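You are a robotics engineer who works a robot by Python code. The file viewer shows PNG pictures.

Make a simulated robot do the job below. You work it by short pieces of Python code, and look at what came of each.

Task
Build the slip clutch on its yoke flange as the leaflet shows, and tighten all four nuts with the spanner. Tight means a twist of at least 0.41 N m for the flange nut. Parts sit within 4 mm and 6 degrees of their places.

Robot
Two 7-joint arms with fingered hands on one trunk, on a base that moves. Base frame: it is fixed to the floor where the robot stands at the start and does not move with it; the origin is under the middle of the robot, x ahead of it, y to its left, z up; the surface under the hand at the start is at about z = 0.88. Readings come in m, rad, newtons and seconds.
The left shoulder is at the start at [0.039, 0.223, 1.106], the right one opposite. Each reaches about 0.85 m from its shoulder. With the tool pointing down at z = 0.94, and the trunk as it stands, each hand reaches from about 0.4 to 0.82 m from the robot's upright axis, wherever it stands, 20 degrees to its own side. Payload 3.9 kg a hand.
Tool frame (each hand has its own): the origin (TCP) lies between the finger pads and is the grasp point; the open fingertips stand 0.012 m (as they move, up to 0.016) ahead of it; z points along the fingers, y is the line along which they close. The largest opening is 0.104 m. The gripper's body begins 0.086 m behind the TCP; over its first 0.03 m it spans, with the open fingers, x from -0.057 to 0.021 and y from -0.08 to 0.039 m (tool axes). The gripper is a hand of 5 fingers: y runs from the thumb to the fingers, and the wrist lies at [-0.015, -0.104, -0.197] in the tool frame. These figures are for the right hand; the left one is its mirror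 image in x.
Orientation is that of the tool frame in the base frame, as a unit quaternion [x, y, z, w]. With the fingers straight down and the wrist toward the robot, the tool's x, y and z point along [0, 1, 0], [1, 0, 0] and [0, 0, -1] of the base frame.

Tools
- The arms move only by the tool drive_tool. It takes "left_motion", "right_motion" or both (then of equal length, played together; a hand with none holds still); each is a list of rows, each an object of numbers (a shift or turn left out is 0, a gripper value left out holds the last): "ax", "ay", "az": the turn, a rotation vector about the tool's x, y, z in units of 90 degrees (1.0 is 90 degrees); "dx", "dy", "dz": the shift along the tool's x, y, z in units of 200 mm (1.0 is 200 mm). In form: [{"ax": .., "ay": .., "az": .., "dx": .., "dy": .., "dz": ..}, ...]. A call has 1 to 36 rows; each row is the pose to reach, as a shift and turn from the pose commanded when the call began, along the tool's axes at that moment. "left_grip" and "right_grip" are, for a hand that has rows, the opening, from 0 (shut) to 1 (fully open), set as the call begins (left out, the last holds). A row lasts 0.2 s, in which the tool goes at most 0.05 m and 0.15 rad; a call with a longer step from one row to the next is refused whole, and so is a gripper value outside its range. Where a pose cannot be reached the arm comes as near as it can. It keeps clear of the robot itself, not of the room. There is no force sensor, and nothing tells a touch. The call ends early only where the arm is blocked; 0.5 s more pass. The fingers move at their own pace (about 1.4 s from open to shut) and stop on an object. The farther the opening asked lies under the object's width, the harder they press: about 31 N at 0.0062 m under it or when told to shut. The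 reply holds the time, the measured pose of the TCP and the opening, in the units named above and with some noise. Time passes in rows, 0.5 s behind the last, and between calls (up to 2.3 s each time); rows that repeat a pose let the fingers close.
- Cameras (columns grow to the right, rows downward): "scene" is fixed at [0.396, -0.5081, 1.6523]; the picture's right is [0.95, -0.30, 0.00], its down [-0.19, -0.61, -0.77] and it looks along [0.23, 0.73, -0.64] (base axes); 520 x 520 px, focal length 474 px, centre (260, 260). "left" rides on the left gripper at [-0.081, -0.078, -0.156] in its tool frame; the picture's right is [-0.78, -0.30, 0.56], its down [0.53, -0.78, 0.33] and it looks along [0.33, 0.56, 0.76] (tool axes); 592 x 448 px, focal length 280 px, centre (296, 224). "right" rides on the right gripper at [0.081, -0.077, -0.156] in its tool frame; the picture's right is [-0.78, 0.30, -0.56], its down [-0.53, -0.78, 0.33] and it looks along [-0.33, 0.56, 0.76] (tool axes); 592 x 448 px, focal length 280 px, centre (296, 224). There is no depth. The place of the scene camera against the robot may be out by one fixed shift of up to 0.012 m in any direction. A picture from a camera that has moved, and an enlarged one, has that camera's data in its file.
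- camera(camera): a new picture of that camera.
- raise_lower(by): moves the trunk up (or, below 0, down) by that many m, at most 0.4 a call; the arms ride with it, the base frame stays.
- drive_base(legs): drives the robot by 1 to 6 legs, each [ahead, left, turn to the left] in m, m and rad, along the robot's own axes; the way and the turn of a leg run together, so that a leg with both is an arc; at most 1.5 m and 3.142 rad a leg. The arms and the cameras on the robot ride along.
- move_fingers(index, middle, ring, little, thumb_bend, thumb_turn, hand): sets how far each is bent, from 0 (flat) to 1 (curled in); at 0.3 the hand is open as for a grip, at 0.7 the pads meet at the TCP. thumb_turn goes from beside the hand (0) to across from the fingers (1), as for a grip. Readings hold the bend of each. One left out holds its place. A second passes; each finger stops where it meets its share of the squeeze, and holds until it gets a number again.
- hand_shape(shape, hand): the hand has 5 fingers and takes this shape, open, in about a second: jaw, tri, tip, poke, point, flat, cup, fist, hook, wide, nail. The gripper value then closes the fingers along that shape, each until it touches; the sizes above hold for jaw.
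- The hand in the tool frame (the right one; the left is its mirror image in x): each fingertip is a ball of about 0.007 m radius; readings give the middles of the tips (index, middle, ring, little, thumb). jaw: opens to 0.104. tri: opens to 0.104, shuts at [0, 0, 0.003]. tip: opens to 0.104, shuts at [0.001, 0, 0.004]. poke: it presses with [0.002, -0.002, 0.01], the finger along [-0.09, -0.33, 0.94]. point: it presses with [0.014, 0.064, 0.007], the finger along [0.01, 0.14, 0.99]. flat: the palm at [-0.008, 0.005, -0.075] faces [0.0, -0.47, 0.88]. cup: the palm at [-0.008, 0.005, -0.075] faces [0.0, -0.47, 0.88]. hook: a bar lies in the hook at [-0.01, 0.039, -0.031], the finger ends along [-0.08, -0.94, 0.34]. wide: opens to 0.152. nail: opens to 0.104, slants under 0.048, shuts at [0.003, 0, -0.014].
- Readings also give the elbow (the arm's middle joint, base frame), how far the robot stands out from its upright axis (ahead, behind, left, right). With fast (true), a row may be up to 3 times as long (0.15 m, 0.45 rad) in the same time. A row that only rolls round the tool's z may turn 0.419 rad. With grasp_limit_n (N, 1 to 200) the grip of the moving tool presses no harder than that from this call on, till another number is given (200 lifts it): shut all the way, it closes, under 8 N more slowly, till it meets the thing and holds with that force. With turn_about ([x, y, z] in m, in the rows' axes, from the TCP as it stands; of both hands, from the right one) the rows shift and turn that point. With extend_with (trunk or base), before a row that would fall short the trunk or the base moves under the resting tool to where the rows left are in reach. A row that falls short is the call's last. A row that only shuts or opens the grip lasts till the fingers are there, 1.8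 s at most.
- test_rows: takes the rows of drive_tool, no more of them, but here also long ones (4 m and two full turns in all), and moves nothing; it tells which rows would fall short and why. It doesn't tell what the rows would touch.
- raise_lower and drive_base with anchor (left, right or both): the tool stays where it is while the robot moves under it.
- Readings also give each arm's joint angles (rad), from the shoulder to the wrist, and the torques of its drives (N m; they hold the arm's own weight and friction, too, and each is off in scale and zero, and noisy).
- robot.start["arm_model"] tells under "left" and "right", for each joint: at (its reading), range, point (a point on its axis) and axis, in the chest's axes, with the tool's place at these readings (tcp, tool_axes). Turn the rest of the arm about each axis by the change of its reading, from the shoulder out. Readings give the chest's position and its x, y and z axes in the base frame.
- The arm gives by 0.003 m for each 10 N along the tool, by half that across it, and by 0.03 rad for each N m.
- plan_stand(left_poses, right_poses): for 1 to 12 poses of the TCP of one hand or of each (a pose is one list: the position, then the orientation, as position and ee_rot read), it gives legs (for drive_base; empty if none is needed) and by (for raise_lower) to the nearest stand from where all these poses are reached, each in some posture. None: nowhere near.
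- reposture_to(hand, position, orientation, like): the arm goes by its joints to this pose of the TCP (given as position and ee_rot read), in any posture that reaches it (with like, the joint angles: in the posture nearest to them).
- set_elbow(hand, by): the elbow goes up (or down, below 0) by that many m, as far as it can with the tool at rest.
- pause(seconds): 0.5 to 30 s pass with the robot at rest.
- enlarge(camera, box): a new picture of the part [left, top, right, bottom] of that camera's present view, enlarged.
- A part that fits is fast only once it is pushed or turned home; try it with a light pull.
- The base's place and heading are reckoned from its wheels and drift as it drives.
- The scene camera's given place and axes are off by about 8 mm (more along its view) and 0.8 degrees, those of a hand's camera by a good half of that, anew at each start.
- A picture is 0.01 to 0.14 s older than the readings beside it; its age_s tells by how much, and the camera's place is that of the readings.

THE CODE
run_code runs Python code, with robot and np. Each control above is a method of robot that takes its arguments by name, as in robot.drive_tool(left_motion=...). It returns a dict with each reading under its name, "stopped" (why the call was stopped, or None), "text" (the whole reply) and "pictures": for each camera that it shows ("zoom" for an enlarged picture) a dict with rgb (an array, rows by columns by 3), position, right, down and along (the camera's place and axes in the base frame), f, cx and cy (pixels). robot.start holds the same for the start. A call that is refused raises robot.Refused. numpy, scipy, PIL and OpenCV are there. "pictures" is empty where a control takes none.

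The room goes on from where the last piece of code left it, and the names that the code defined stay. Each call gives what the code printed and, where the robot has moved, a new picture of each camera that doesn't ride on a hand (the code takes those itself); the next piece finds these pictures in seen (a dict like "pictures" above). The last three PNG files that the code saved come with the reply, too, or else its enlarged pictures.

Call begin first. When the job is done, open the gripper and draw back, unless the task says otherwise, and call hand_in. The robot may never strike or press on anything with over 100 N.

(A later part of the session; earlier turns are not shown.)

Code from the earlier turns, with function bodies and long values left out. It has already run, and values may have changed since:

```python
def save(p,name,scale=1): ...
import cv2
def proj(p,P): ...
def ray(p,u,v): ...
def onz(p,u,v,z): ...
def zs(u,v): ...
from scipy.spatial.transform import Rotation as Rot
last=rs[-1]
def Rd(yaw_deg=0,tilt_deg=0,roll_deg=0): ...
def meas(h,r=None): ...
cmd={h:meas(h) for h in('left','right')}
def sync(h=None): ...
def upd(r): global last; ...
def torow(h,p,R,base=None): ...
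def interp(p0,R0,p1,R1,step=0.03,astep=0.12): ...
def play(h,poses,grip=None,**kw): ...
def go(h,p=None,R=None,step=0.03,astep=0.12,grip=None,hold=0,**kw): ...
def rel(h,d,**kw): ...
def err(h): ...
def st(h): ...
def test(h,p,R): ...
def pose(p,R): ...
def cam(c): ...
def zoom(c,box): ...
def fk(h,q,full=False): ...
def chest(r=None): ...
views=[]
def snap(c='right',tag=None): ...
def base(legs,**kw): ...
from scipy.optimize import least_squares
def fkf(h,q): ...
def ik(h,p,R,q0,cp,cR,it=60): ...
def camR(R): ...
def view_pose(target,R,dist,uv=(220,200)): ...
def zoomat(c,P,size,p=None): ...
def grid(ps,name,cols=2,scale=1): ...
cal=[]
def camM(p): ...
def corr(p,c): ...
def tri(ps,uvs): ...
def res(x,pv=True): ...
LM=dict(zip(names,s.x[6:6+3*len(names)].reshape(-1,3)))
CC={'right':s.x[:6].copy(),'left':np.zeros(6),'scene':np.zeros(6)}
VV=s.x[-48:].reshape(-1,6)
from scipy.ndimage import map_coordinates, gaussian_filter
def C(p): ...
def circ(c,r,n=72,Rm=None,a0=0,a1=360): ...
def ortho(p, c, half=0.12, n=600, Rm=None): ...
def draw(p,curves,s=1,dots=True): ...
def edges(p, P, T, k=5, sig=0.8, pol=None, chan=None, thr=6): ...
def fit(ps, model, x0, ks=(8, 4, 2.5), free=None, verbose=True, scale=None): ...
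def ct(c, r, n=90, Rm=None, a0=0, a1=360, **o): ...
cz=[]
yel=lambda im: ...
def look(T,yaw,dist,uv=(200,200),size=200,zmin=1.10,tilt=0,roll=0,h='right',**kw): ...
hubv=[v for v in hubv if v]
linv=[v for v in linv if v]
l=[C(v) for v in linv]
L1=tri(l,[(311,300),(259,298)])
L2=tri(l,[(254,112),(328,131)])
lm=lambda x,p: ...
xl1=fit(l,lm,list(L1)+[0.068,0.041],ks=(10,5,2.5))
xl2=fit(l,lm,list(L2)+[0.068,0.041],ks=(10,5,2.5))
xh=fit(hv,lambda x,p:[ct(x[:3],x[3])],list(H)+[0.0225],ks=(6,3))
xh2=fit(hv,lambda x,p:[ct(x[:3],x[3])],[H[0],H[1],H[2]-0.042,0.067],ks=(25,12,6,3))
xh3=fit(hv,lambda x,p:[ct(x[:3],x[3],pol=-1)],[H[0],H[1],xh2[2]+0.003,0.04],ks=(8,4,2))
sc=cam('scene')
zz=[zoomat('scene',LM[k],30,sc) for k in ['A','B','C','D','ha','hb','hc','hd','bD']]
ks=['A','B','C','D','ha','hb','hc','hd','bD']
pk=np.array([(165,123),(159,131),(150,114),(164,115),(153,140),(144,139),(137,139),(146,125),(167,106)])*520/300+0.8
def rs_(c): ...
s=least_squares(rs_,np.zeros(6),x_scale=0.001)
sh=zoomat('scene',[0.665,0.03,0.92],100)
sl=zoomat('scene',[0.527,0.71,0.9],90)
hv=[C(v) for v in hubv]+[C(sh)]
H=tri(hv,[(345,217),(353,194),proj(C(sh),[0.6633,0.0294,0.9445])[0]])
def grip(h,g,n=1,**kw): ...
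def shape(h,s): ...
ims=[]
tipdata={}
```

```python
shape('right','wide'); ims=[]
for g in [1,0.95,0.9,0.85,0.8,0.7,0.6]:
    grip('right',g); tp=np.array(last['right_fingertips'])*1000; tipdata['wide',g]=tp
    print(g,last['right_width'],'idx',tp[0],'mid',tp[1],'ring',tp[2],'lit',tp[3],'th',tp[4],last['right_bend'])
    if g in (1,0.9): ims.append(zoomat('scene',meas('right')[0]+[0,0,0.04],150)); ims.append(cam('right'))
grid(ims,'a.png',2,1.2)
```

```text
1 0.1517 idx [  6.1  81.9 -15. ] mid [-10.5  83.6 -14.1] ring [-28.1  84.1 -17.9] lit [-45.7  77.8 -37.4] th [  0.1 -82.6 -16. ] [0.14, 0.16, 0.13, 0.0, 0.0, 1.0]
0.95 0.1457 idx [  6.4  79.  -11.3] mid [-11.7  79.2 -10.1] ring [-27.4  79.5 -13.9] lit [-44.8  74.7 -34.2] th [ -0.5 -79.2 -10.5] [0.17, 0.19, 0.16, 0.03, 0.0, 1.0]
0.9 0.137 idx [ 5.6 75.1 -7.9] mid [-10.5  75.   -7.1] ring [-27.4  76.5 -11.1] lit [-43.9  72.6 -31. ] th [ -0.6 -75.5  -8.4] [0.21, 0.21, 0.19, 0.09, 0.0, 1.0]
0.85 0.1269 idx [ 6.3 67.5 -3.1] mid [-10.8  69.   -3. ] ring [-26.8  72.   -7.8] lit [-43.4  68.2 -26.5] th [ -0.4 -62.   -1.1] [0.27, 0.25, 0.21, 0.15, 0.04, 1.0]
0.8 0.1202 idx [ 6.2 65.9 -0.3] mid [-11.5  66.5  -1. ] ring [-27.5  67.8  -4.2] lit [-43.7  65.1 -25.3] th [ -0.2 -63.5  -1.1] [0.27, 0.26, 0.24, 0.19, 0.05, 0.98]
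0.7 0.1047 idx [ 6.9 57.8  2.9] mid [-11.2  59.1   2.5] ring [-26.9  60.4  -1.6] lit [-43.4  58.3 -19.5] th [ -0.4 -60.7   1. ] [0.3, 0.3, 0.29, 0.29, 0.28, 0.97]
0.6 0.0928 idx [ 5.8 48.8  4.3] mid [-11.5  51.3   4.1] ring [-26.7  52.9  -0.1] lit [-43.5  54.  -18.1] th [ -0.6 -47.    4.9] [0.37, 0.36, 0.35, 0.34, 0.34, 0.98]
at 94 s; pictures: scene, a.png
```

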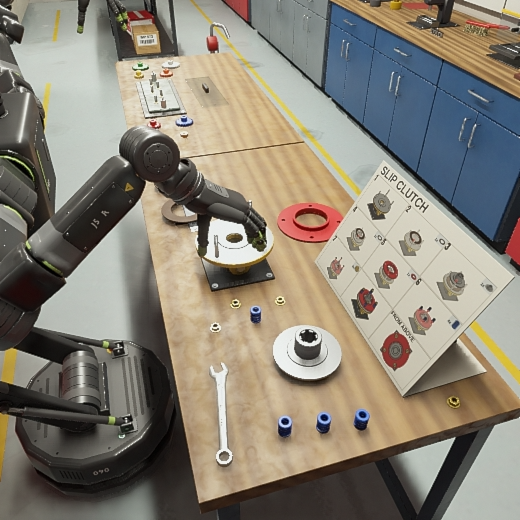

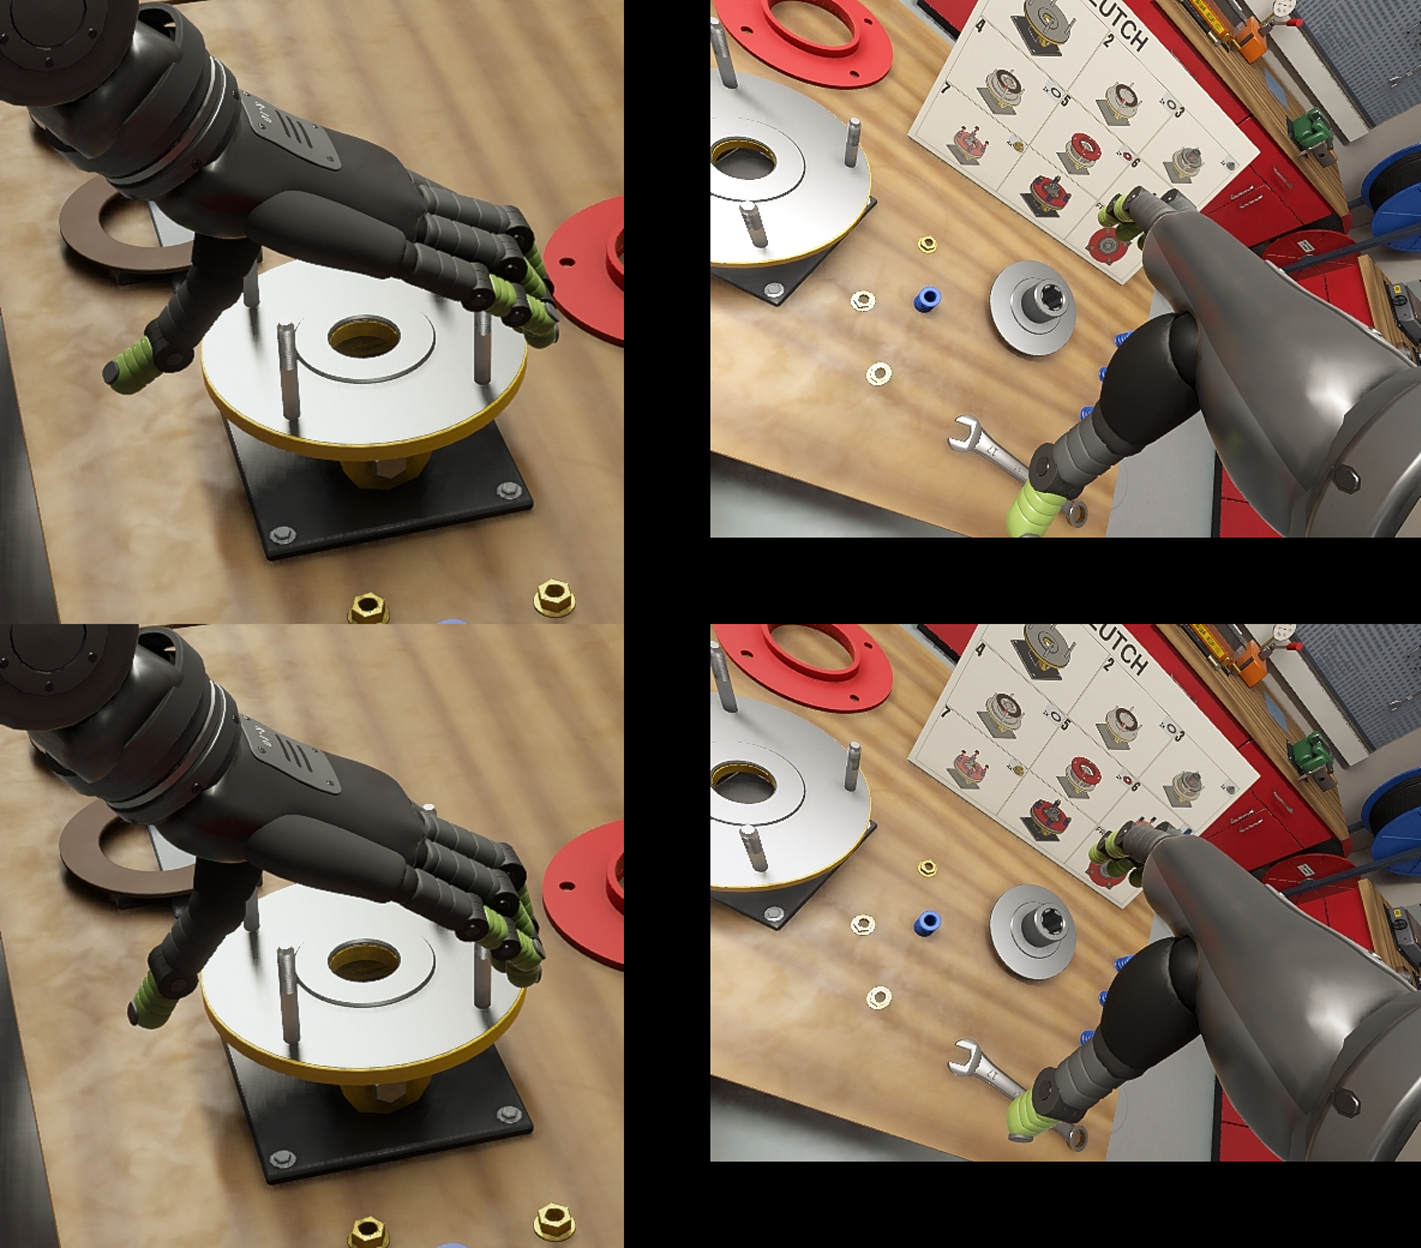

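```python
def servo(h,p,R,n=3,tol=0.0005,atol=0.25,verbose=True,**kw):
    p=np.array(p,float)
    for i in range(n):
        mp,mR=meas(h); e=p-mp; ea=Rot.from_matrix(R@mR.T).as_rotvec()
        if np.linalg.norm(e)<tol and np.degrees(np.linalg.norm(ea))<atol: break
        go(h,cmd[h][0]+e,Rot.from_rotvec(ea).as_matrix()@cmd[h][1],hold=1,**kw)
        if verbose: print('  servo',((meas(h)[0]-p)*1000).round(2),np.degrees(Rot.from_matrix(meas(h)[1]@R.T).as_rotvec()).round(2))
grip('right',1)
go('right',[0.52,0.40,1.16],Rd(10))
print(test('right',[0.526,0.627,0.89],Rd(10))[:300]); print(test('right',[0.527,0.794,0.89],Rd(10))[:300]); print(test('right',[0.527,0.794,0.89],Rd(30))[:300])
go('right',[0.526,0.627,1.10],Rd(10))
go('right',[0.526,0.627,0.96],Rd(10)); st('right')
servo('right',[0.526,0.627,0.96],Rd(10),n=4)
v=cam('right'); v['cam']='right'; v2=zoomat('scene',[0.527,0.65,0.92],100)
x=fit([v],lm,xl1,ks=(6,3,2)); 
x=fit([v]+l,lm,xl1,ks=(6,3,2)); 
grid([draw(v,[circ(x[:3],x[k]) for k in(3,4)]),v2],'a.png',2,1.3)
```

```text
every row is in reach
right fingertips at the last pose, as now bent (base frame): [[0.607, 0.647, 0.906], [0.61, 0.63, 0.905], [0.613, 0.613, 0.909], [0.61, 0.595, 0.93], [0.444, 0.611, 0.907]]
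every row is in reach
right fingertips at the last pose, as now bent (base frame): [[0.608, 0.814, 0.906], [0.611, 0.797, 0.905], [0.613, 0.78, 0.909], [0.611, 0.762, 0.93], [0.444, 0.778, 0.906]]
every row is in reach
right fingertips at the last pose, as now bent (base frame): [[0.596, 0.84, 0.906], [0.604, 0.825, 0.905], [0.613, 0.811, 0.909], [0.617, 0.792, 0.93], [0.454, 0.751, 0.907]]
right p [0.5242 0.627  0.962 ] err mm [-1.8  0.   2. ] deg [-0.09  0.07  0.07] w 0.1515 q [ 1.92  0.15 -1.88  2.    1.08 -1.3   1.81] t 103.0
  servo [ 2.3 -1.1 -1.6] [-0.09  0.07  0.07]
  servo [-1.  -1.6  1. ] [-0.09  0.07  0.07]
  servo [0.3 2.4 1.4] [ 0.13 -0.56  0.14]
  servo [ 1.3 -1.7 -0.6] [ 0.16  0.01 -0.34]
fit [0.4388 0.6945 1.115  0.0008 0.0005] n 159 med res 0.24
fit [0.5263 0.6276 0.8987 0.0698 0.0426] n 413 med res 0.29
at 105 s; pictures: scene, a.png
```

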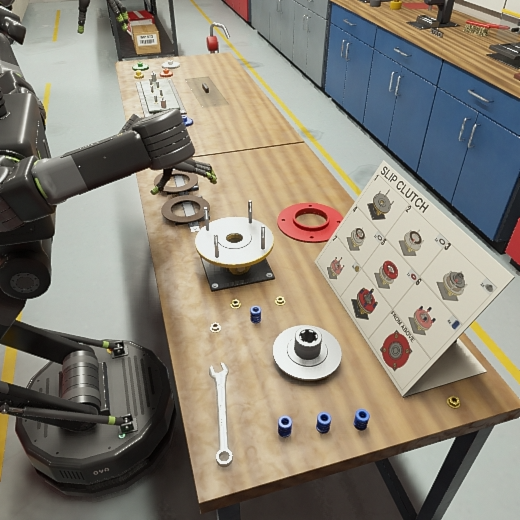

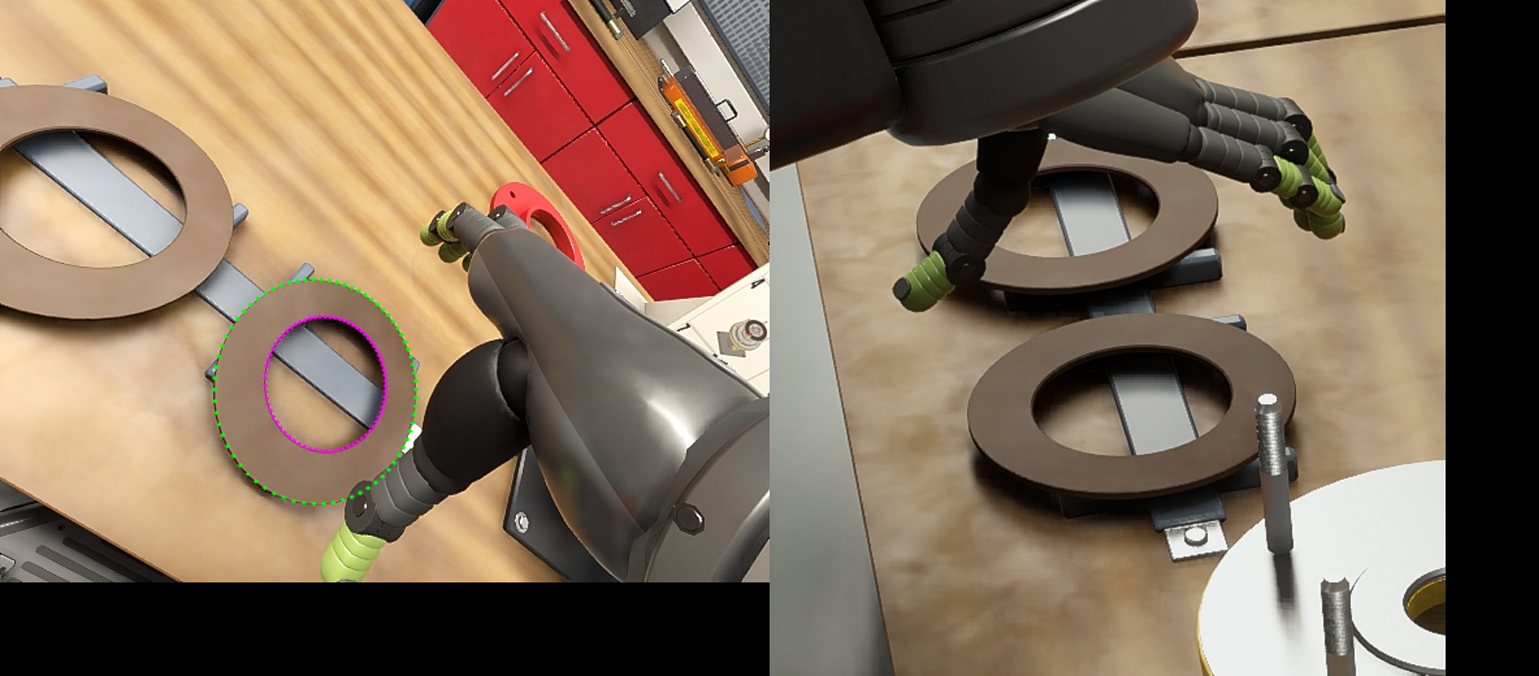

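```python
def shot(c='right'):
    v=cam(c); v['cam']=c
    if c!='scene': v['tool']=meas(c)
    return v
lmf=lambda x,p:[ct(x[:3],0.070),ct(x[:3],0.0426)]
xl1=np.array([0.5263,0.6276,0.8987]); p00=cmd['right'][0].copy()
def log(tag):
    v=shot(); x=fit([v],lmf,xl1,ks=(4,2),free=[0,1],verbose=False)
    print(tag,'cmd',((cmd['right'][0]-p00)*1000).round(1),'meas',((meas('right')[0]-p00)*1000).round(1),'ang',err('right')[1].round(2),'lining',((x-xl1)*1000).round(1)[:2],np.array(last['right_joint angles']),last['chest position'])
log('start')
for i in range(2): upd(robot.pause(seconds=1)); log('pause')
for i in range(3): rel('right',[0,0,0]); log('zero')
for i in range(4): rel('right',[0.001,0,0]); log('+x')
for i in range(4): rel('right',[-0.001,0,0]); log('-x')
for i in range(3): rel('right',[0,0.001,0],hold=4); log('+y h')
for i in range(3): rel('right',[0,-0.001,0],hold=4); log('-y h')
```

```text
start cmd [0. 0. 0.] meas [ 1.1 -2.   2.2] ang [ 0.03 -0.32 -0.01] lining [-0.3 -0.1] [ 1.909  0.15  -1.887  2.002  1.063 -1.3    1.824] [0.1097, 0.5648, 1.1724]
pause cmd [0. 0. 0.] meas [ 1.  -1.8  2.3] ang [ 0.03 -0.32 -0.01] lining [-0.2 -0.1] [ 1.909  0.148 -1.887  2.002  1.063 -1.3    1.824] [0.1096, 0.5649, 1.1724]
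pause cmd [0. 0. 0.] meas [ 0.9 -1.8  2.2] ang [ 0.03 -0.32 -0.01] lining [-0.1 -0.2] [ 1.909  0.148 -1.887  2.002  1.063 -1.3    1.824] [0.1096, 0.5649, 1.1724]
zero cmd [0. 0. 0.] meas [ 0.9 -1.8  2.2] ang [ 0.03 -0.32 -0.01] lining [-0.1 -0.2] [ 1.909  0.148 -1.887  2.002  1.063 -1.3    1.824] [0.1096, 0.5649, 1.1724]
zero cmd [0. 0. 0.] meas [ 0.9 -1.8  2.3] ang [ 0.03 -0.32 -0.01] lining [-0.2 -0.2] [ 1.909  0.148 -1.887  2.002  1.063 -1.3    1.824] [0.1096, 0.5649, 1.1724]
zero cmd [0. 0. 0.] meas [ 1.  -1.8  2.3] ang [ 0.03 -0.32 -0.01] lining [-0.2 -0.2] [ 1.909  0.148 -1.887  2.002  1.063 -1.3    1.824] [0.1096, 0.5649, 1.1724]
+x cmd [1. 0. 0.] meas [1.8 0.1 0.6] ang [-0.06 -0.25 -0.01] lining [0.1 0.2] [ 1.908  0.148 -1.888  1.995  1.061 -1.299  1.819] [0.1096, 0.5649, 1.1724]
+x cmd [2. 0. 0.] meas [ 2.3 -0.1  0.8] ang [-0.06 -0.25 -0.01] lining [0.1 0.2] [ 1.908  0.15  -1.888  1.995  1.063 -1.297  1.817] [0.1096, 0.5649, 1.1724]
+x cmd [3. 0. 0.] meas [3.8 0.8 0.9] ang [ 0.03 -0.32 -0.01] lining [0.1 0.2] [ 1.906  0.148 -1.888  1.99   1.061 -1.295  1.815] [0.1096, 0.5649, 1.1724]
+x cmd [4. 0. 0.] meas [ 2.9 -1.8  2.3] ang [ 0.03 -0.32 -0.01] lining [-0.7 -1.6] [ 1.906  0.152 -1.888  1.991  1.061 -1.295  1.813] [0.1096, 0.5649, 1.1724]
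-x cmd [3. 0. 0.] meas [ 2.5 -1.8  2.7] ang [ 0.03 -0.32 -0.01] lining [-0.8 -1.5] [ 1.908  0.152 -1.888  1.993  1.061 -1.297  1.813] [0.1096, 0.5649, 1.1724]
-x cmd [2. 0. 0.] meas [ 1.8 -0.9  3.4] ang [ 0.03 -0.32 -0.01] lining [-0.5 -0.2] [ 1.908  0.15  -1.887  1.997  1.063 -1.299  1.819] [0.1096, 0.5649, 1.1724]
-x cmd [1. 0. 0.] meas [ 0.8 -1.6  2. ] ang [ 0.03 -0.32 -0.01] lining [ 0.8 -1.4] [ 1.908  0.15  -1.887  2.004  1.059 -1.302  1.824] [0.1096, 0.5649, 1.1724]
-x cmd [0. 0. 0.] meas [0.2 0.2 1.7] ang [ 0.03 -0.32 -0.01] lining [-0.9 -0.9] [ 1.906  0.147 -1.887  2.     1.059 -1.304  1.826] [0.1096, 0.5649, 1.1724]
+y h cmd [0. 1. 0.] meas [-0.3  1.6  1.3] ang [ 0.03 -0.32 -0.01] lining [0.7 0.2] [ 1.906  0.145 -1.885  1.998  1.061 -1.304  1.824] [0.1096, 0.5649, 1.1724]
+y h cmd [0. 2. 0.] meas [-0.8  2.7  1.4] ang [ 0.03 -0.32 -0.01] lining [ 0.2 -0.8] [ 1.906  0.141 -1.883  1.997  1.063 -1.306  1.824] [0.1096, 0.5649, 1.1724]
+y h cmd [0. 3. 0.] meas [-1.5  3.2  1.2] ang [ 0.03 -0.32 -0.01] lining [ 0.8 -1.1] [ 1.904  0.138 -1.883  1.993  1.061 -1.306  1.826] [0.1096, 0.5649, 1.1724]
-y h cmd [0. 2. 0.] meas [0.1 2.6 2.8] ang [ 0.03 -0.32 -0.01] lining [-0.4  0.1] [ 1.904  0.143 -1.883  1.995  1.061 -1.306  1.822] [0.1096, 0.5649, 1.1724]
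-y h cmd [0. 1. 0.] meas [-0.   2.6  2.7] ang [ 0.03 -0.32 -0.01] lining [-0.4  0.1] [ 1.904  0.143 -1.883  1.995  1.061 -1.306  1.822] [0.1096, 0.5649, 1.1724]
-y h cmd [0. 0. 0.] meas [0.7 0.5 0.4] ang [ 0.03 -0.32 -0.01] lining [ 0.1 -0.6] [ 1.904  0.147 -1.885  1.997  1.059 -1.304  1.822] [0.1096, 0.5649, 1.1724]
at 119 s; pictures: scene
```

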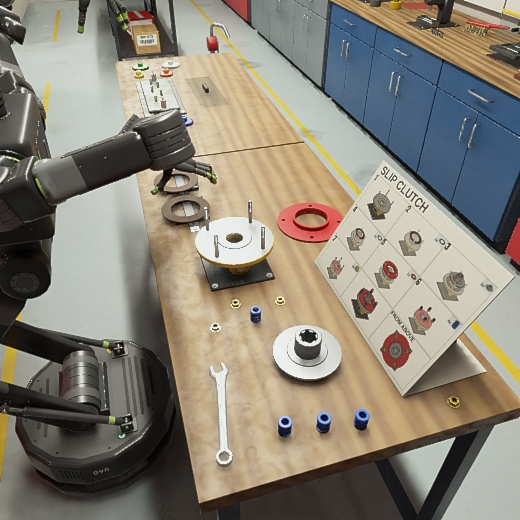

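```python
vs=[v for v in views+hubv+linv if v['cam']=='right']
Ts=np.array([v['tool'][1].T@(v['position']-v['tool'][0]) for v in vs]); print(Ts.mean(0),Ts.std(0))
Rs=Rot.from_matrix([v['tool'][1].T@camM(v) for v in vs]); Rct=Rs.mean().as_matrix(); print(Rct.T, np.degrees((Rs*Rs.mean().inv()).as_rotvec()).std(0))
Tct=Ts.mean(0)
def atpose(v,p,R):
    q=dict(v); q.pop('corrected',None); q['position']=np.array(p)+R@Tct; q['right'],q['down'],q['along']=(R@Rct).T; return C(q)
rec=[]
def log(tag):
    v=shot(); x=fit([atpose(v,*cmd['right'])],lmf,xl1,ks=(5,3,2),verbose=False); y=fit([v],lmf,xl1,ks=(5,3,2),verbose=False)
    rec.append((x,y,meas('right')[0]-cmd['right'][0]))
    print(tag,'meas-cmd',err('right')[0].round(1),'lining by cmd',((x-xl1)*1000).round(1),'by reading',((y-xl1)*1000).round(1))
for d in [(1,0,0),(1,0,0),(-1,0,0),(-1,0,0),(0,1,0),(0,1,0),(0,-2,0),(10,0,0),(-10,0,0),(0,10,0),(0,-10,0),(0,0,10),(0,0,-10),(0,0,-10),(0,0,-1),(0,0,1),(0,0,10)]:
    rel('right',np.array(d)/1000); log(str(d))
print(np.mean(rec,0)*1000,np.std(rec,0)*1000)
```

```text
[ 0.081  -0.0778 -0.1564] [0.0008 0.0009 0.001 ]
[[-0.776   0.2962 -0.5568]
 [-0.535  -0.7768  0.3324]
 [-0.3341  0.5558  0.7612]] [0.0724 0.0992 0.1029]
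(1, 0, 0) meas-cmd [0.1 0.3 0.7] lining by cmd [ 0.5 -0.7 -3.3] by reading [ 1.2 -1.  -1.7]
(1, 0, 0) meas-cmd [ 0.7 -0.5  2. ] lining by cmd [-0.2 -0.1 -3.9] by reading [ 0.3 -1.  -0.7]
(-1, 0, 0) meas-cmd [ 1.7 -0.5  2. ] lining by cmd [-1.2 -0.1 -3.8] by reading [ 0.3 -1.  -0.6]
(-1, 0, 0) meas-cmd [-0.4 -0.7  2.4] lining by cmd [ 0.6  0.1 -4.3] by reading [ 1.   0.2 -1. ]
(0, 1, 0) meas-cmd [-0.9 -0.8  1.2] lining by cmd [ 0.7 -0.  -3.4] by reading [-0.4 -0.8 -1.2]
(0, 1, 0) meas-cmd [-0.  -0.1  2.4] lining by cmd [-0.1  0.1 -3.8] by reading [ 0.8 -1.3 -0.9]
(0, -2, 0) meas-cmd [ 1.  -0.3  2.4] lining by cmd [ 0.1 -0.4 -3.5] by reading [ 1.1 -0.1 -1.2]
(10, 0, 0) meas-cmd [1.4 1.1 1.9] lining by cmd [-0.2 -1.1 -3. ] by reading [-0.5 -1.1 -1.7]
(-10, 0, 0) meas-cmd [ 0.2 -0.3  1.6] lining by cmd [-0.1 -0.9 -3.5] by reading [ 0.6  0.7 -1. ]
(0, 10, 0) meas-cmd [0.5 1.5 1.3] lining by cmd [-0.5 -0.8 -2.8] by reading [ 0.6 -1.  -0.6]
(0, -10, 0) meas-cmd [0.1 1.  0.8] lining by cmd [-0.6 -1.3 -3.1] by reading [ 1.4 -1.1 -0.2]
(0, 0, 10) meas-cmd [ 0.4 -0.1  1. ] lining by cmd [-0.8 -0.5 -3.1] by reading [ 0.5  0.4 -0.7]
(0, 0, -10) meas-cmd [0.7 0.1 2.6] lining by cmd [-0.9 -1.3 -3.4] by reading [ 1.3 -0.6 -1.3]
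(0, 0, -10) meas-cmd [2.1 1.  0.8] lining by cmd [-1.6 -1.  -2.9] by reading [ 0.5 -0.9 -0.9]
(0, 0, -1) meas-cmd [1.  0.1 1.4] lining by cmd [-0.9 -0.2 -3.5] by reading [ 0.4 -1.8 -1.2]
(0, 0, 1) meas-cmd [ 1.1 -0.3  2.3] lining by cmd [-0.3 -0.1 -3.8] by reading [1.4 0.  0.1]
(0, 0, 10) meas-cmd [-0.   0.6  1.9] lining by cmd [-0.  -0.2 -4.1] by reading [ 1.4 -0.2 -0.7]
[[525.9701 627.0914 895.2099]
 [526.9978 626.9844 897.7809]
 [  0.5706   0.1235   1.6882]] [[0.6124 0.4739 0.409 ]
 [0.5747 0.6527 0.4578]
 [0.7418 0.6682 0.6192]]
at 129 s; pictures: scene
```

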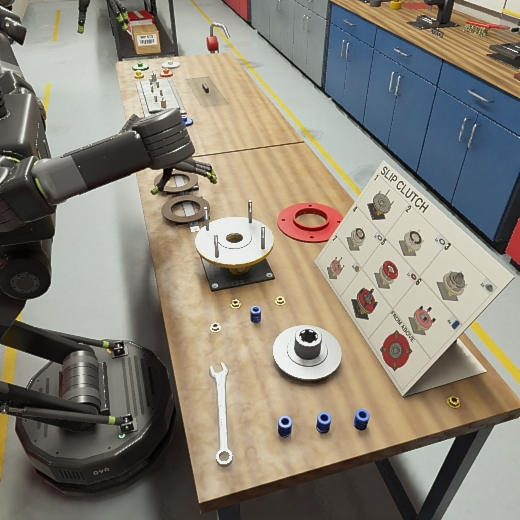

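```python
Tct=np.array([0.081,-0.0775,-0.1562])
cmd['right']=(cmd['right'][0]+np.array([0.0006,0.0001,0.0017]),cmd['right'][1])
LP=np.array([0.5267,0.627,0.898]); R=Rd(10)
tgt=LP+R[:,0]*0.002; 
go('right',[tgt[0],tgt[1],0.915],R,step=0.015); st('right')
go('right',[tgt[0],tgt[1],0.888],R,step=0.008); st('right')
def tips(h='right'):
    p,R=meas(h); return p+np.array(last[h+'_fingertips'])@R.T
print(tips())
v=shot(); x=fit([v],lmf,LP,ks=(5,3,2))
grid([draw(v,[circ(x,0.07),tips()]),zoomat('scene',LP+[0,0,0.01],80)],'a.png',2,1.3)
```

```text
right p [0.5282 0.6286 0.9152] err mm [ 1.8 -0.4  0.2] deg [-0.34  0.13  0.07] w 0.1515 q [ 1.83  0.12 -1.95  1.97  0.96 -1.28  1.86] t 129.9
right p [0.5257 0.6278 0.8878] err mm [-0.7 -1.2 -0.2] deg [-0.34  0.13  0.07] w 0.1515 q [ 1.79  0.09 -2.01  1.96  0.9  -1.25  1.91] t 131.4
[[0.606  0.648  0.9021]
 [0.6085 0.632  0.9006]
 [0.6123 0.6147 0.9053]
 [0.6095 0.5963 0.9258]
 [0.4435 0.613  0.9025]]
fit [0.5265 0.6274 0.8972] n 124 med res 0.25
at 131 s; pictures: scene, a.png
```

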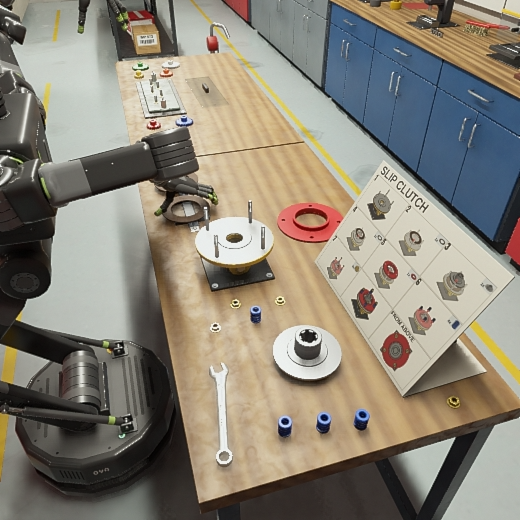

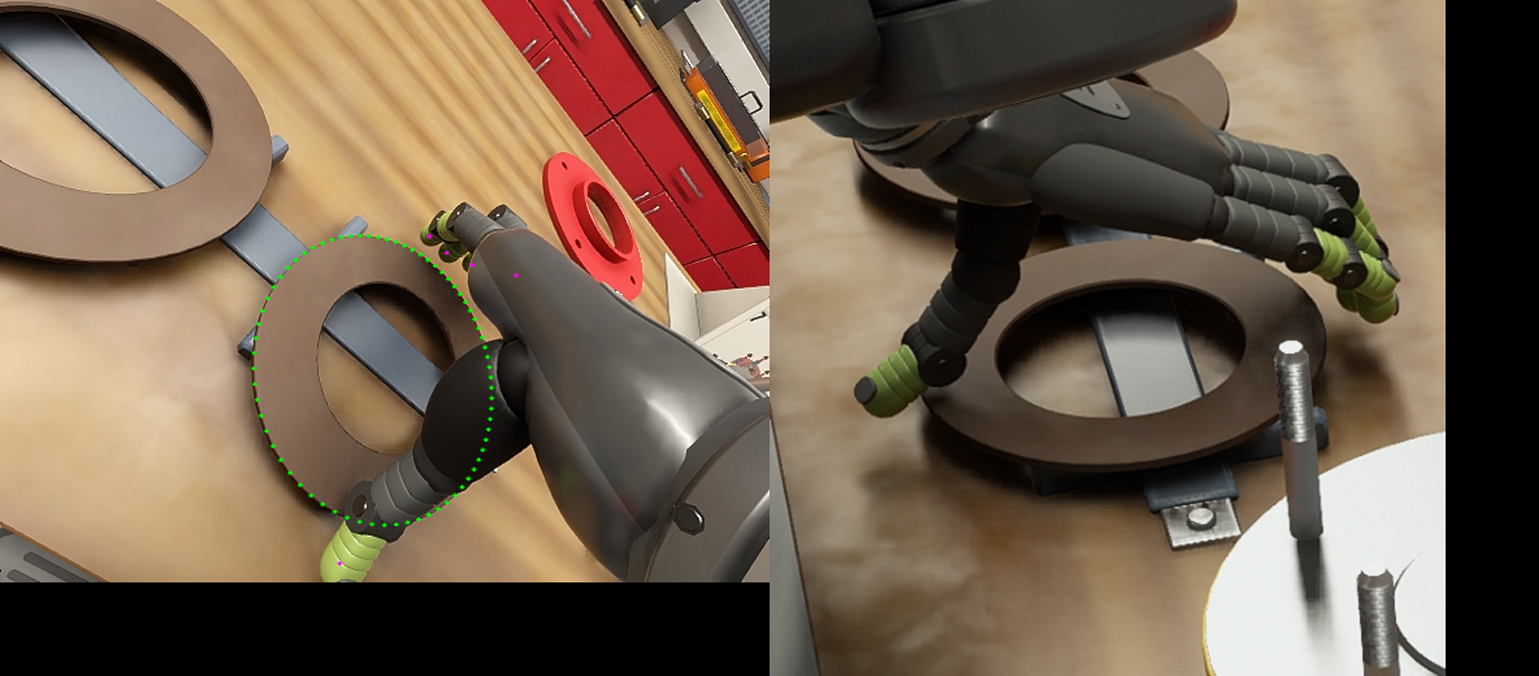

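```python
grip('right',0,grasp_limit_n=10); grip('right',0,n=3); st('right'); print(tips(), last['right_bend'])
a=zoomat('scene',LP+[0,0,0.01],80); v1=shot()
rel('right',[0,0,0.010],step=0.004); st('right'); print(tips())
def rv(x): return Rot.from_rotvec([x[3],x[4],0]).as_matrix()
lm5=lambda x,p:[ct(x[:3],0.070,Rm=rv(x)),ct(x[:3],0.0426,Rm=rv(x))]
v=shot(); x=fit([v],lm5,list(LP+[0,0,0.01])+[0,0],ks=(10,5,3,2))
grid([v1,a,draw(v,[circ(x[:3],0.07,Rm=rv(x)),tips()]),zoomat('scene',LP+[0,0,0.01],80)],'a.png',2,1.1)
```

```text
right p [0.5259 0.6295 0.8905] err mm [-0.5  0.5  2.5] deg [-0.35  0.29  0.23] w 0.1324 q [ 1.79  0.09 -2.01  1.96  0.91 -1.25  1.9 ] t 133.3
[[0.5981 0.6481 0.8975]
 [0.6011 0.6316 0.8954]
 [0.5996 0.6142 0.8962]
 [0.597  0.5974 0.9155]
 [0.4533 0.6178 0.8978]] [0.21, 0.22, 0.23, 0.22, 0.0, 1.0]
right p [0.5267 0.6293 0.8995] err mm [0.3 0.3 1.5] deg [-0.35  0.29  0.14] w 0.1228 q [ 1.81  0.1  -1.99  1.96  0.93 -1.26  1.89] t 134.4
[[0.5887 0.6467 0.9   ]
 [0.5929 0.6299 0.9006]
 [0.5989 0.6137 0.904 ]
 [0.5953 0.597  0.9218]
 [0.4629 0.6181 0.9018]]
fit [ 0.5221  0.6236  0.8968 -0.0981 -0.3981] n 31 med res 0.33
at 134 s; pictures: scene, a.png
```

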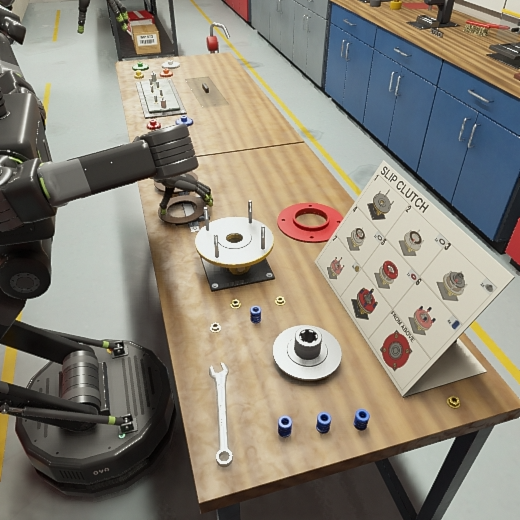

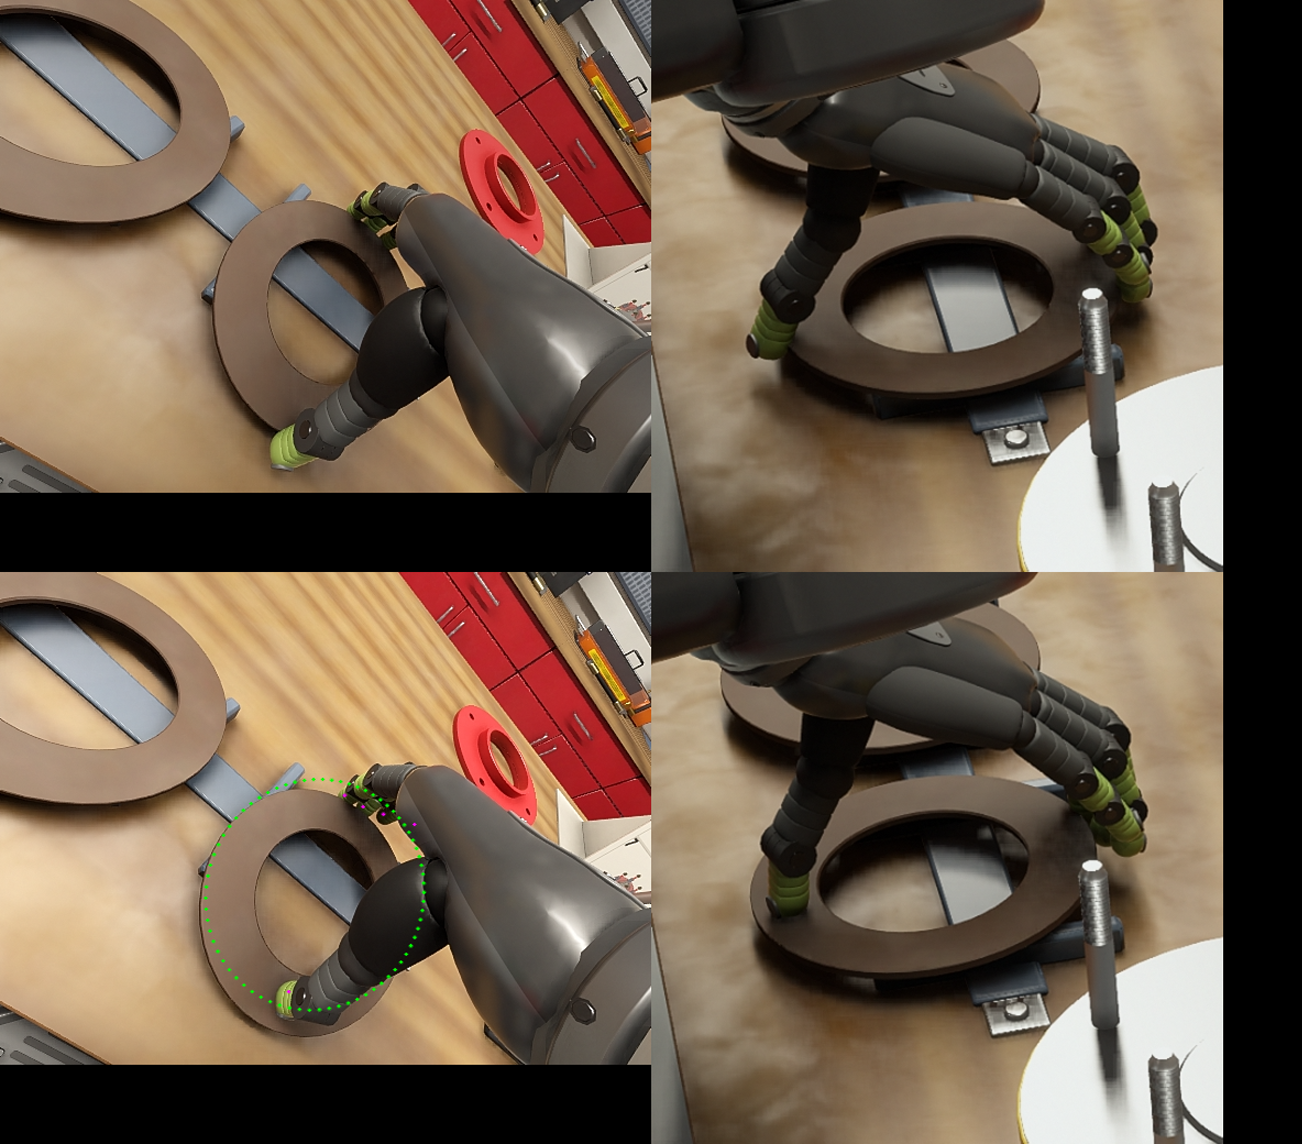

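```python
rel('right',[0,0,0.012],step=0.004,grip=0.84); st('right'); a=zoomat('scene',LP+[0,0,0.01],80)
rel('right',[0,0,0.05],step=0.015); grip('right',1)
v=shot(); x=fit([v],lm5,list(LP+[-0.01,0,0])+[0,0],ks=(14,10,5,3,2))
grid([a,draw(v,[circ(x[:3],0.07,Rm=rv(x))]),zoomat('scene',LP+[0,0,0.01],80)],'a.png',2,1.1)
```

```text
right p [0.5268 0.6291 0.9097] err mm [ 0.4  0.1 -0.3] deg [-0.34  0.13  0.14] w 0.1279 q [ 1.83  0.11 -1.97  1.97  0.95 -1.27  1.88] t 135.5
fit [ 0.5109  0.6243  0.8977 -0.0115  0.0155] n 159 med res 0.25
at 138 s; pictures: scene, a.png
```

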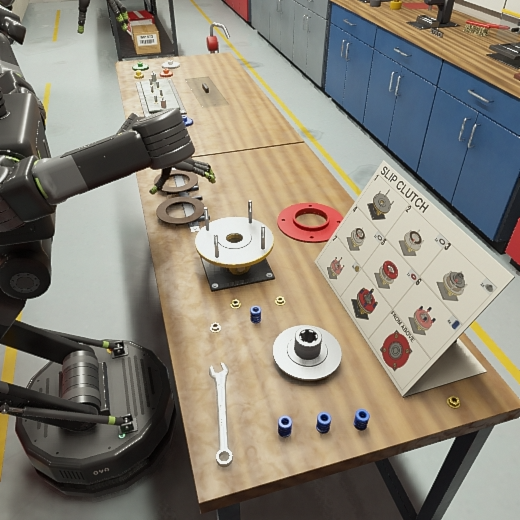

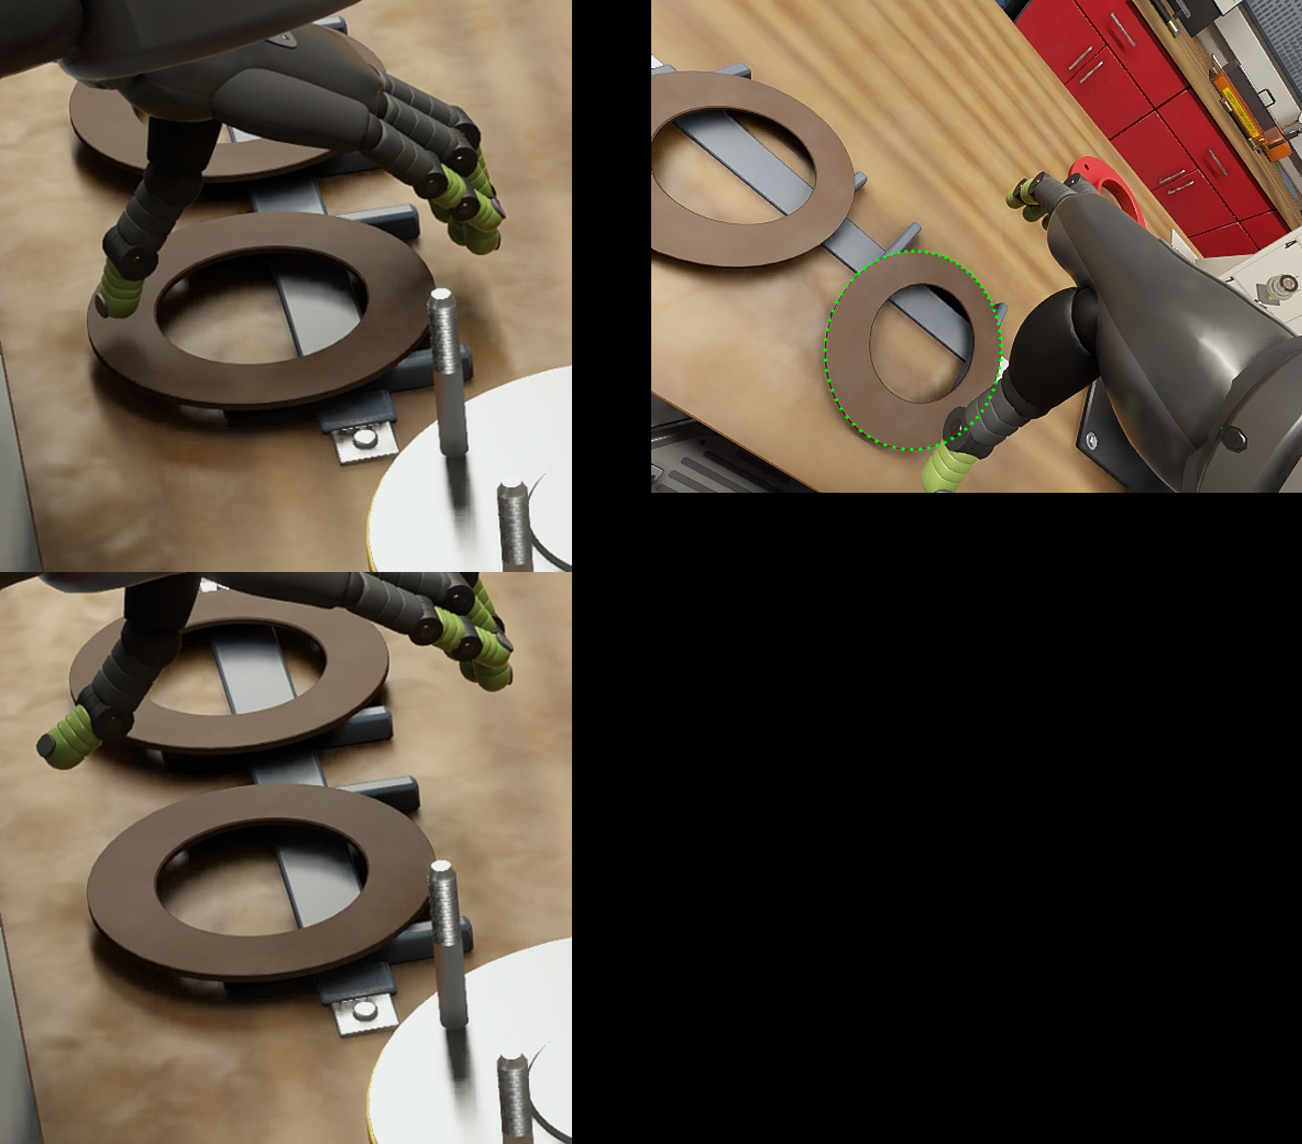

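```python
LP=np.array([0.5109,0.6243,0.8977])
def tabz(ps,c,half=0.03):
    out=[]
    zs_=np.arange(0.870,0.895,0.0005)
    for z in zs_:
        o=[ortho(p,[c[0],c[1],z],half,80).astype(float).mean(2) for p in ps]
        o=[gaussian_filter(i,1)-gaussian_filter(i,6) for i in o]; o=[i[8:-8,8:-8]/i[8:-8,8:-8].std() for i in o]
        m=np.mean(o,0); out.append(m.var())
    return zs_[np.argmax(out)],max(out)
fz=[]
for i in range(8):
    q=corr(cal[i][0],CC['right']+VV[i]); q['corrected']=True; fz.append(q)
print(tabz([cz[0],cz[1],cz[6],cz[7],cz[4]],[0.70,0.55],0.035))
print(tabz([cz[0],cz[5],cz[6],cz[7],cz[4]],[0.66,0.60],0.035))
print(tabz([cz[1],cz[2],cz[3]],[0.76,0.27],0.03))
def ballpts(p,c,r=0.007,n=24):
    d=np.array(c)-C(p)['position']; d/=np.linalg.norm(d); a=np.cross(d,[0.3,0.2,1]); a/=np.linalg.norm(a); b=np.cross(d,a)
    return circ(c,r,n,np.array([a,b,d]).T)
ims=[]
for sname,g in [('tri',0.25),('tip',0.2)]:
    shape('right',sname); grip('right',g)
    p,R=meas('right'); z=zoomat('right',p,110); z2=atpose(z,p,R); tp=tips()
    ims.append(draw(z2,[ballpts(z2,tp[i]) for i in (0,1,4)]))
    z=zoomat('scene',p+[0,0,0.02],50); ims.append(draw(z,[ballpts(z,tp[i]) for i in (0,1,4)]))
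grid(ims,'a.png',2,1.2)
```

```text
(np.float64(0.8844999999999984), np.float64(0.6179187857454717))
(np.float64(0.8839999999999985), np.float64(0.37509023347784054))
(np.float64(0.8924999999999975), np.float64(0.6103609887803495))
at 143 s; pictures: scene, a.png
```

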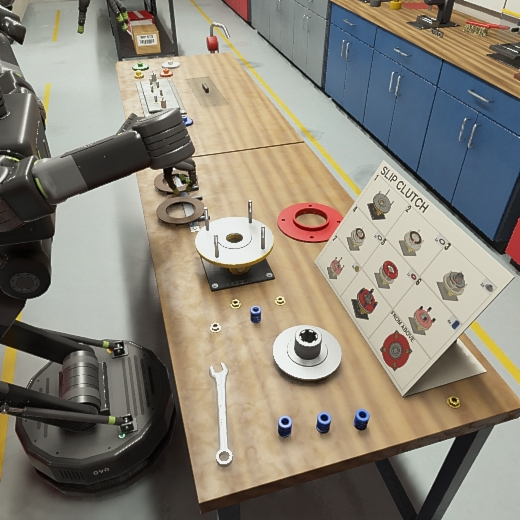

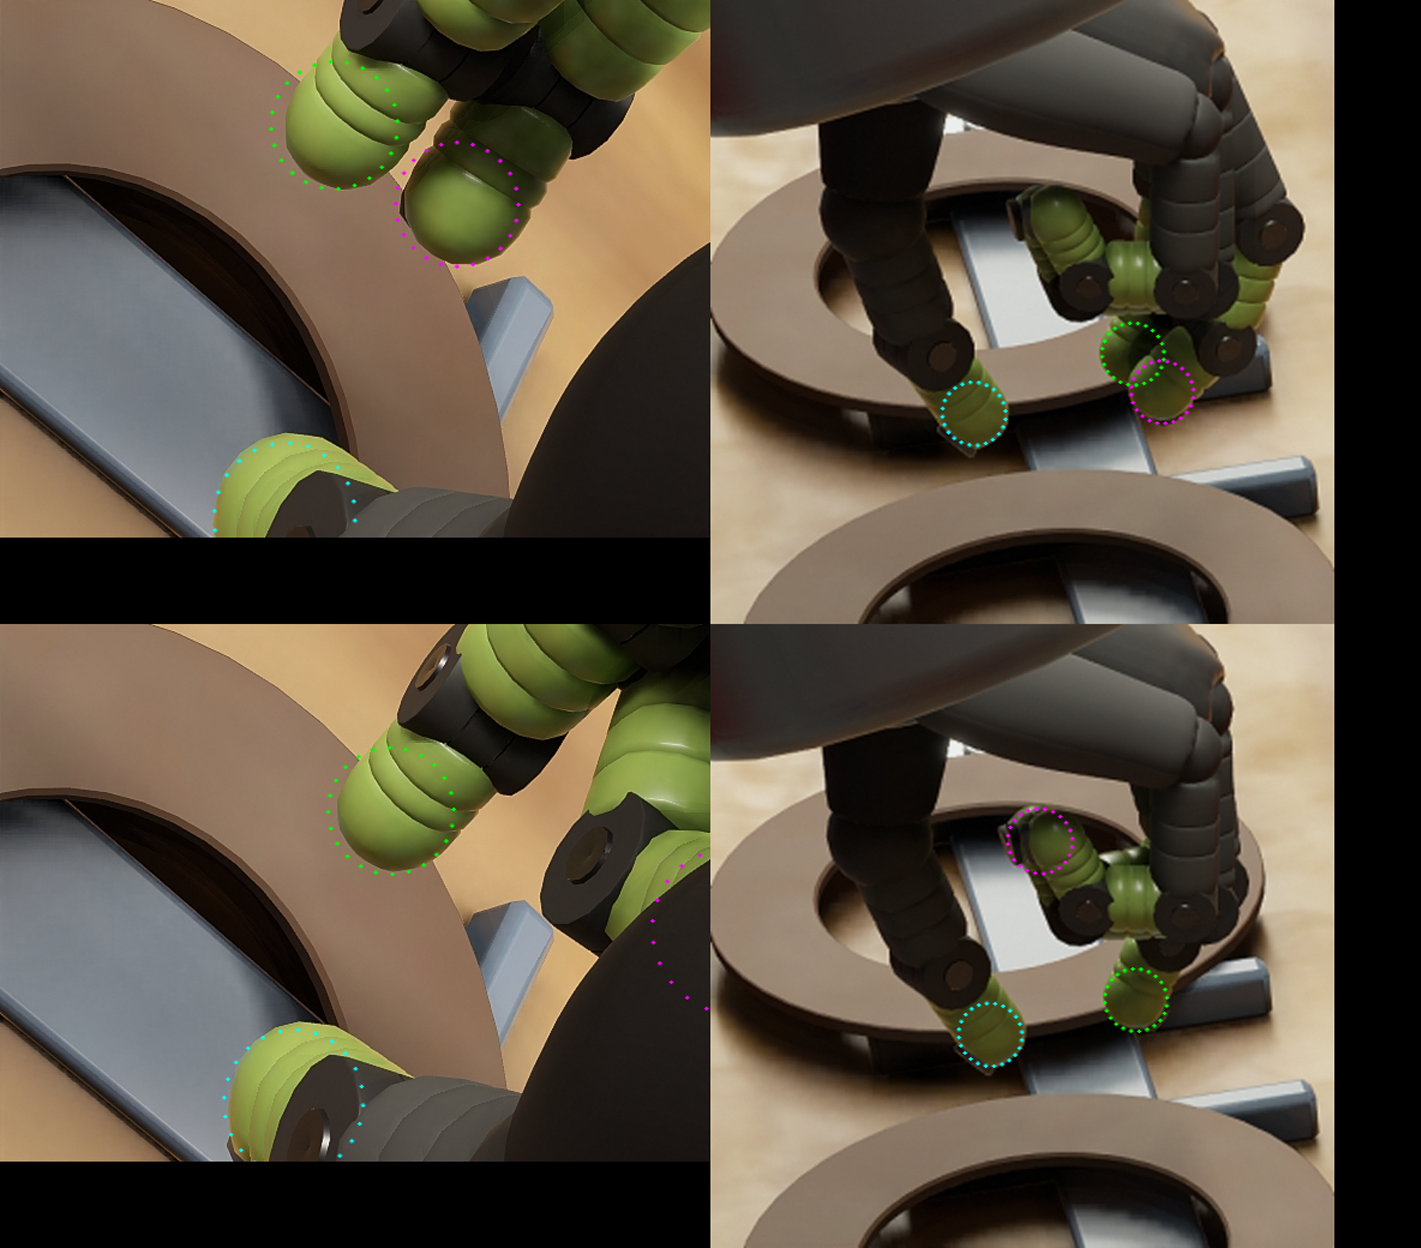

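```python
TZ=0.884
shape('right','tri'); grip('right',0.42)
R=Rd(0); g=LP-R[:,1]*0.0557
go('right',[g[0],g[1],0.93],R); v=shot(); x=fit([v],lmf,LP,ks=(5,3,2)); st('right')
go('right',[g[0],g[1],0.8995],R,step=0.008); st('right'); print(tips())
v=shot(); x=fit([v],lmf,LP,ks=(5,3,2))
grid([draw(v,[circ(x,0.07),tips()]),zoomat('scene',g,70)],'a.png',2,1.3)
```

```text
fit [0.5132 0.6228 0.8978] n 146 med res 0.24
right p [0.4517 0.6247 0.9313] err mm [-3.5  0.4  1.3] deg [-0.41 -0.24  0.32] w 0.0447 q [ 1.85  0.   -1.9   2.14  1.05 -1.54  2.21] t 147.4
right p [0.4551 0.6225 0.8994] err mm [-0.1 -1.8 -0.1] deg [-0.32 -0.16  0.32] w 0.0447 q [ 1.81 -0.01 -1.97  2.13  0.98 -1.51  2.24] t 148.7
[[0.4842 0.6321 0.8958]
 [0.4849 0.6138 0.8969]
 [0.4482 0.5977 0.9551]
 [0.4472 0.586  0.9601]
 [0.4256 0.6221 0.8958]]
fit [0.5112 0.6239 0.8984] n 130 med res 0.25
at 149 s; pictures: scene, a.png
```

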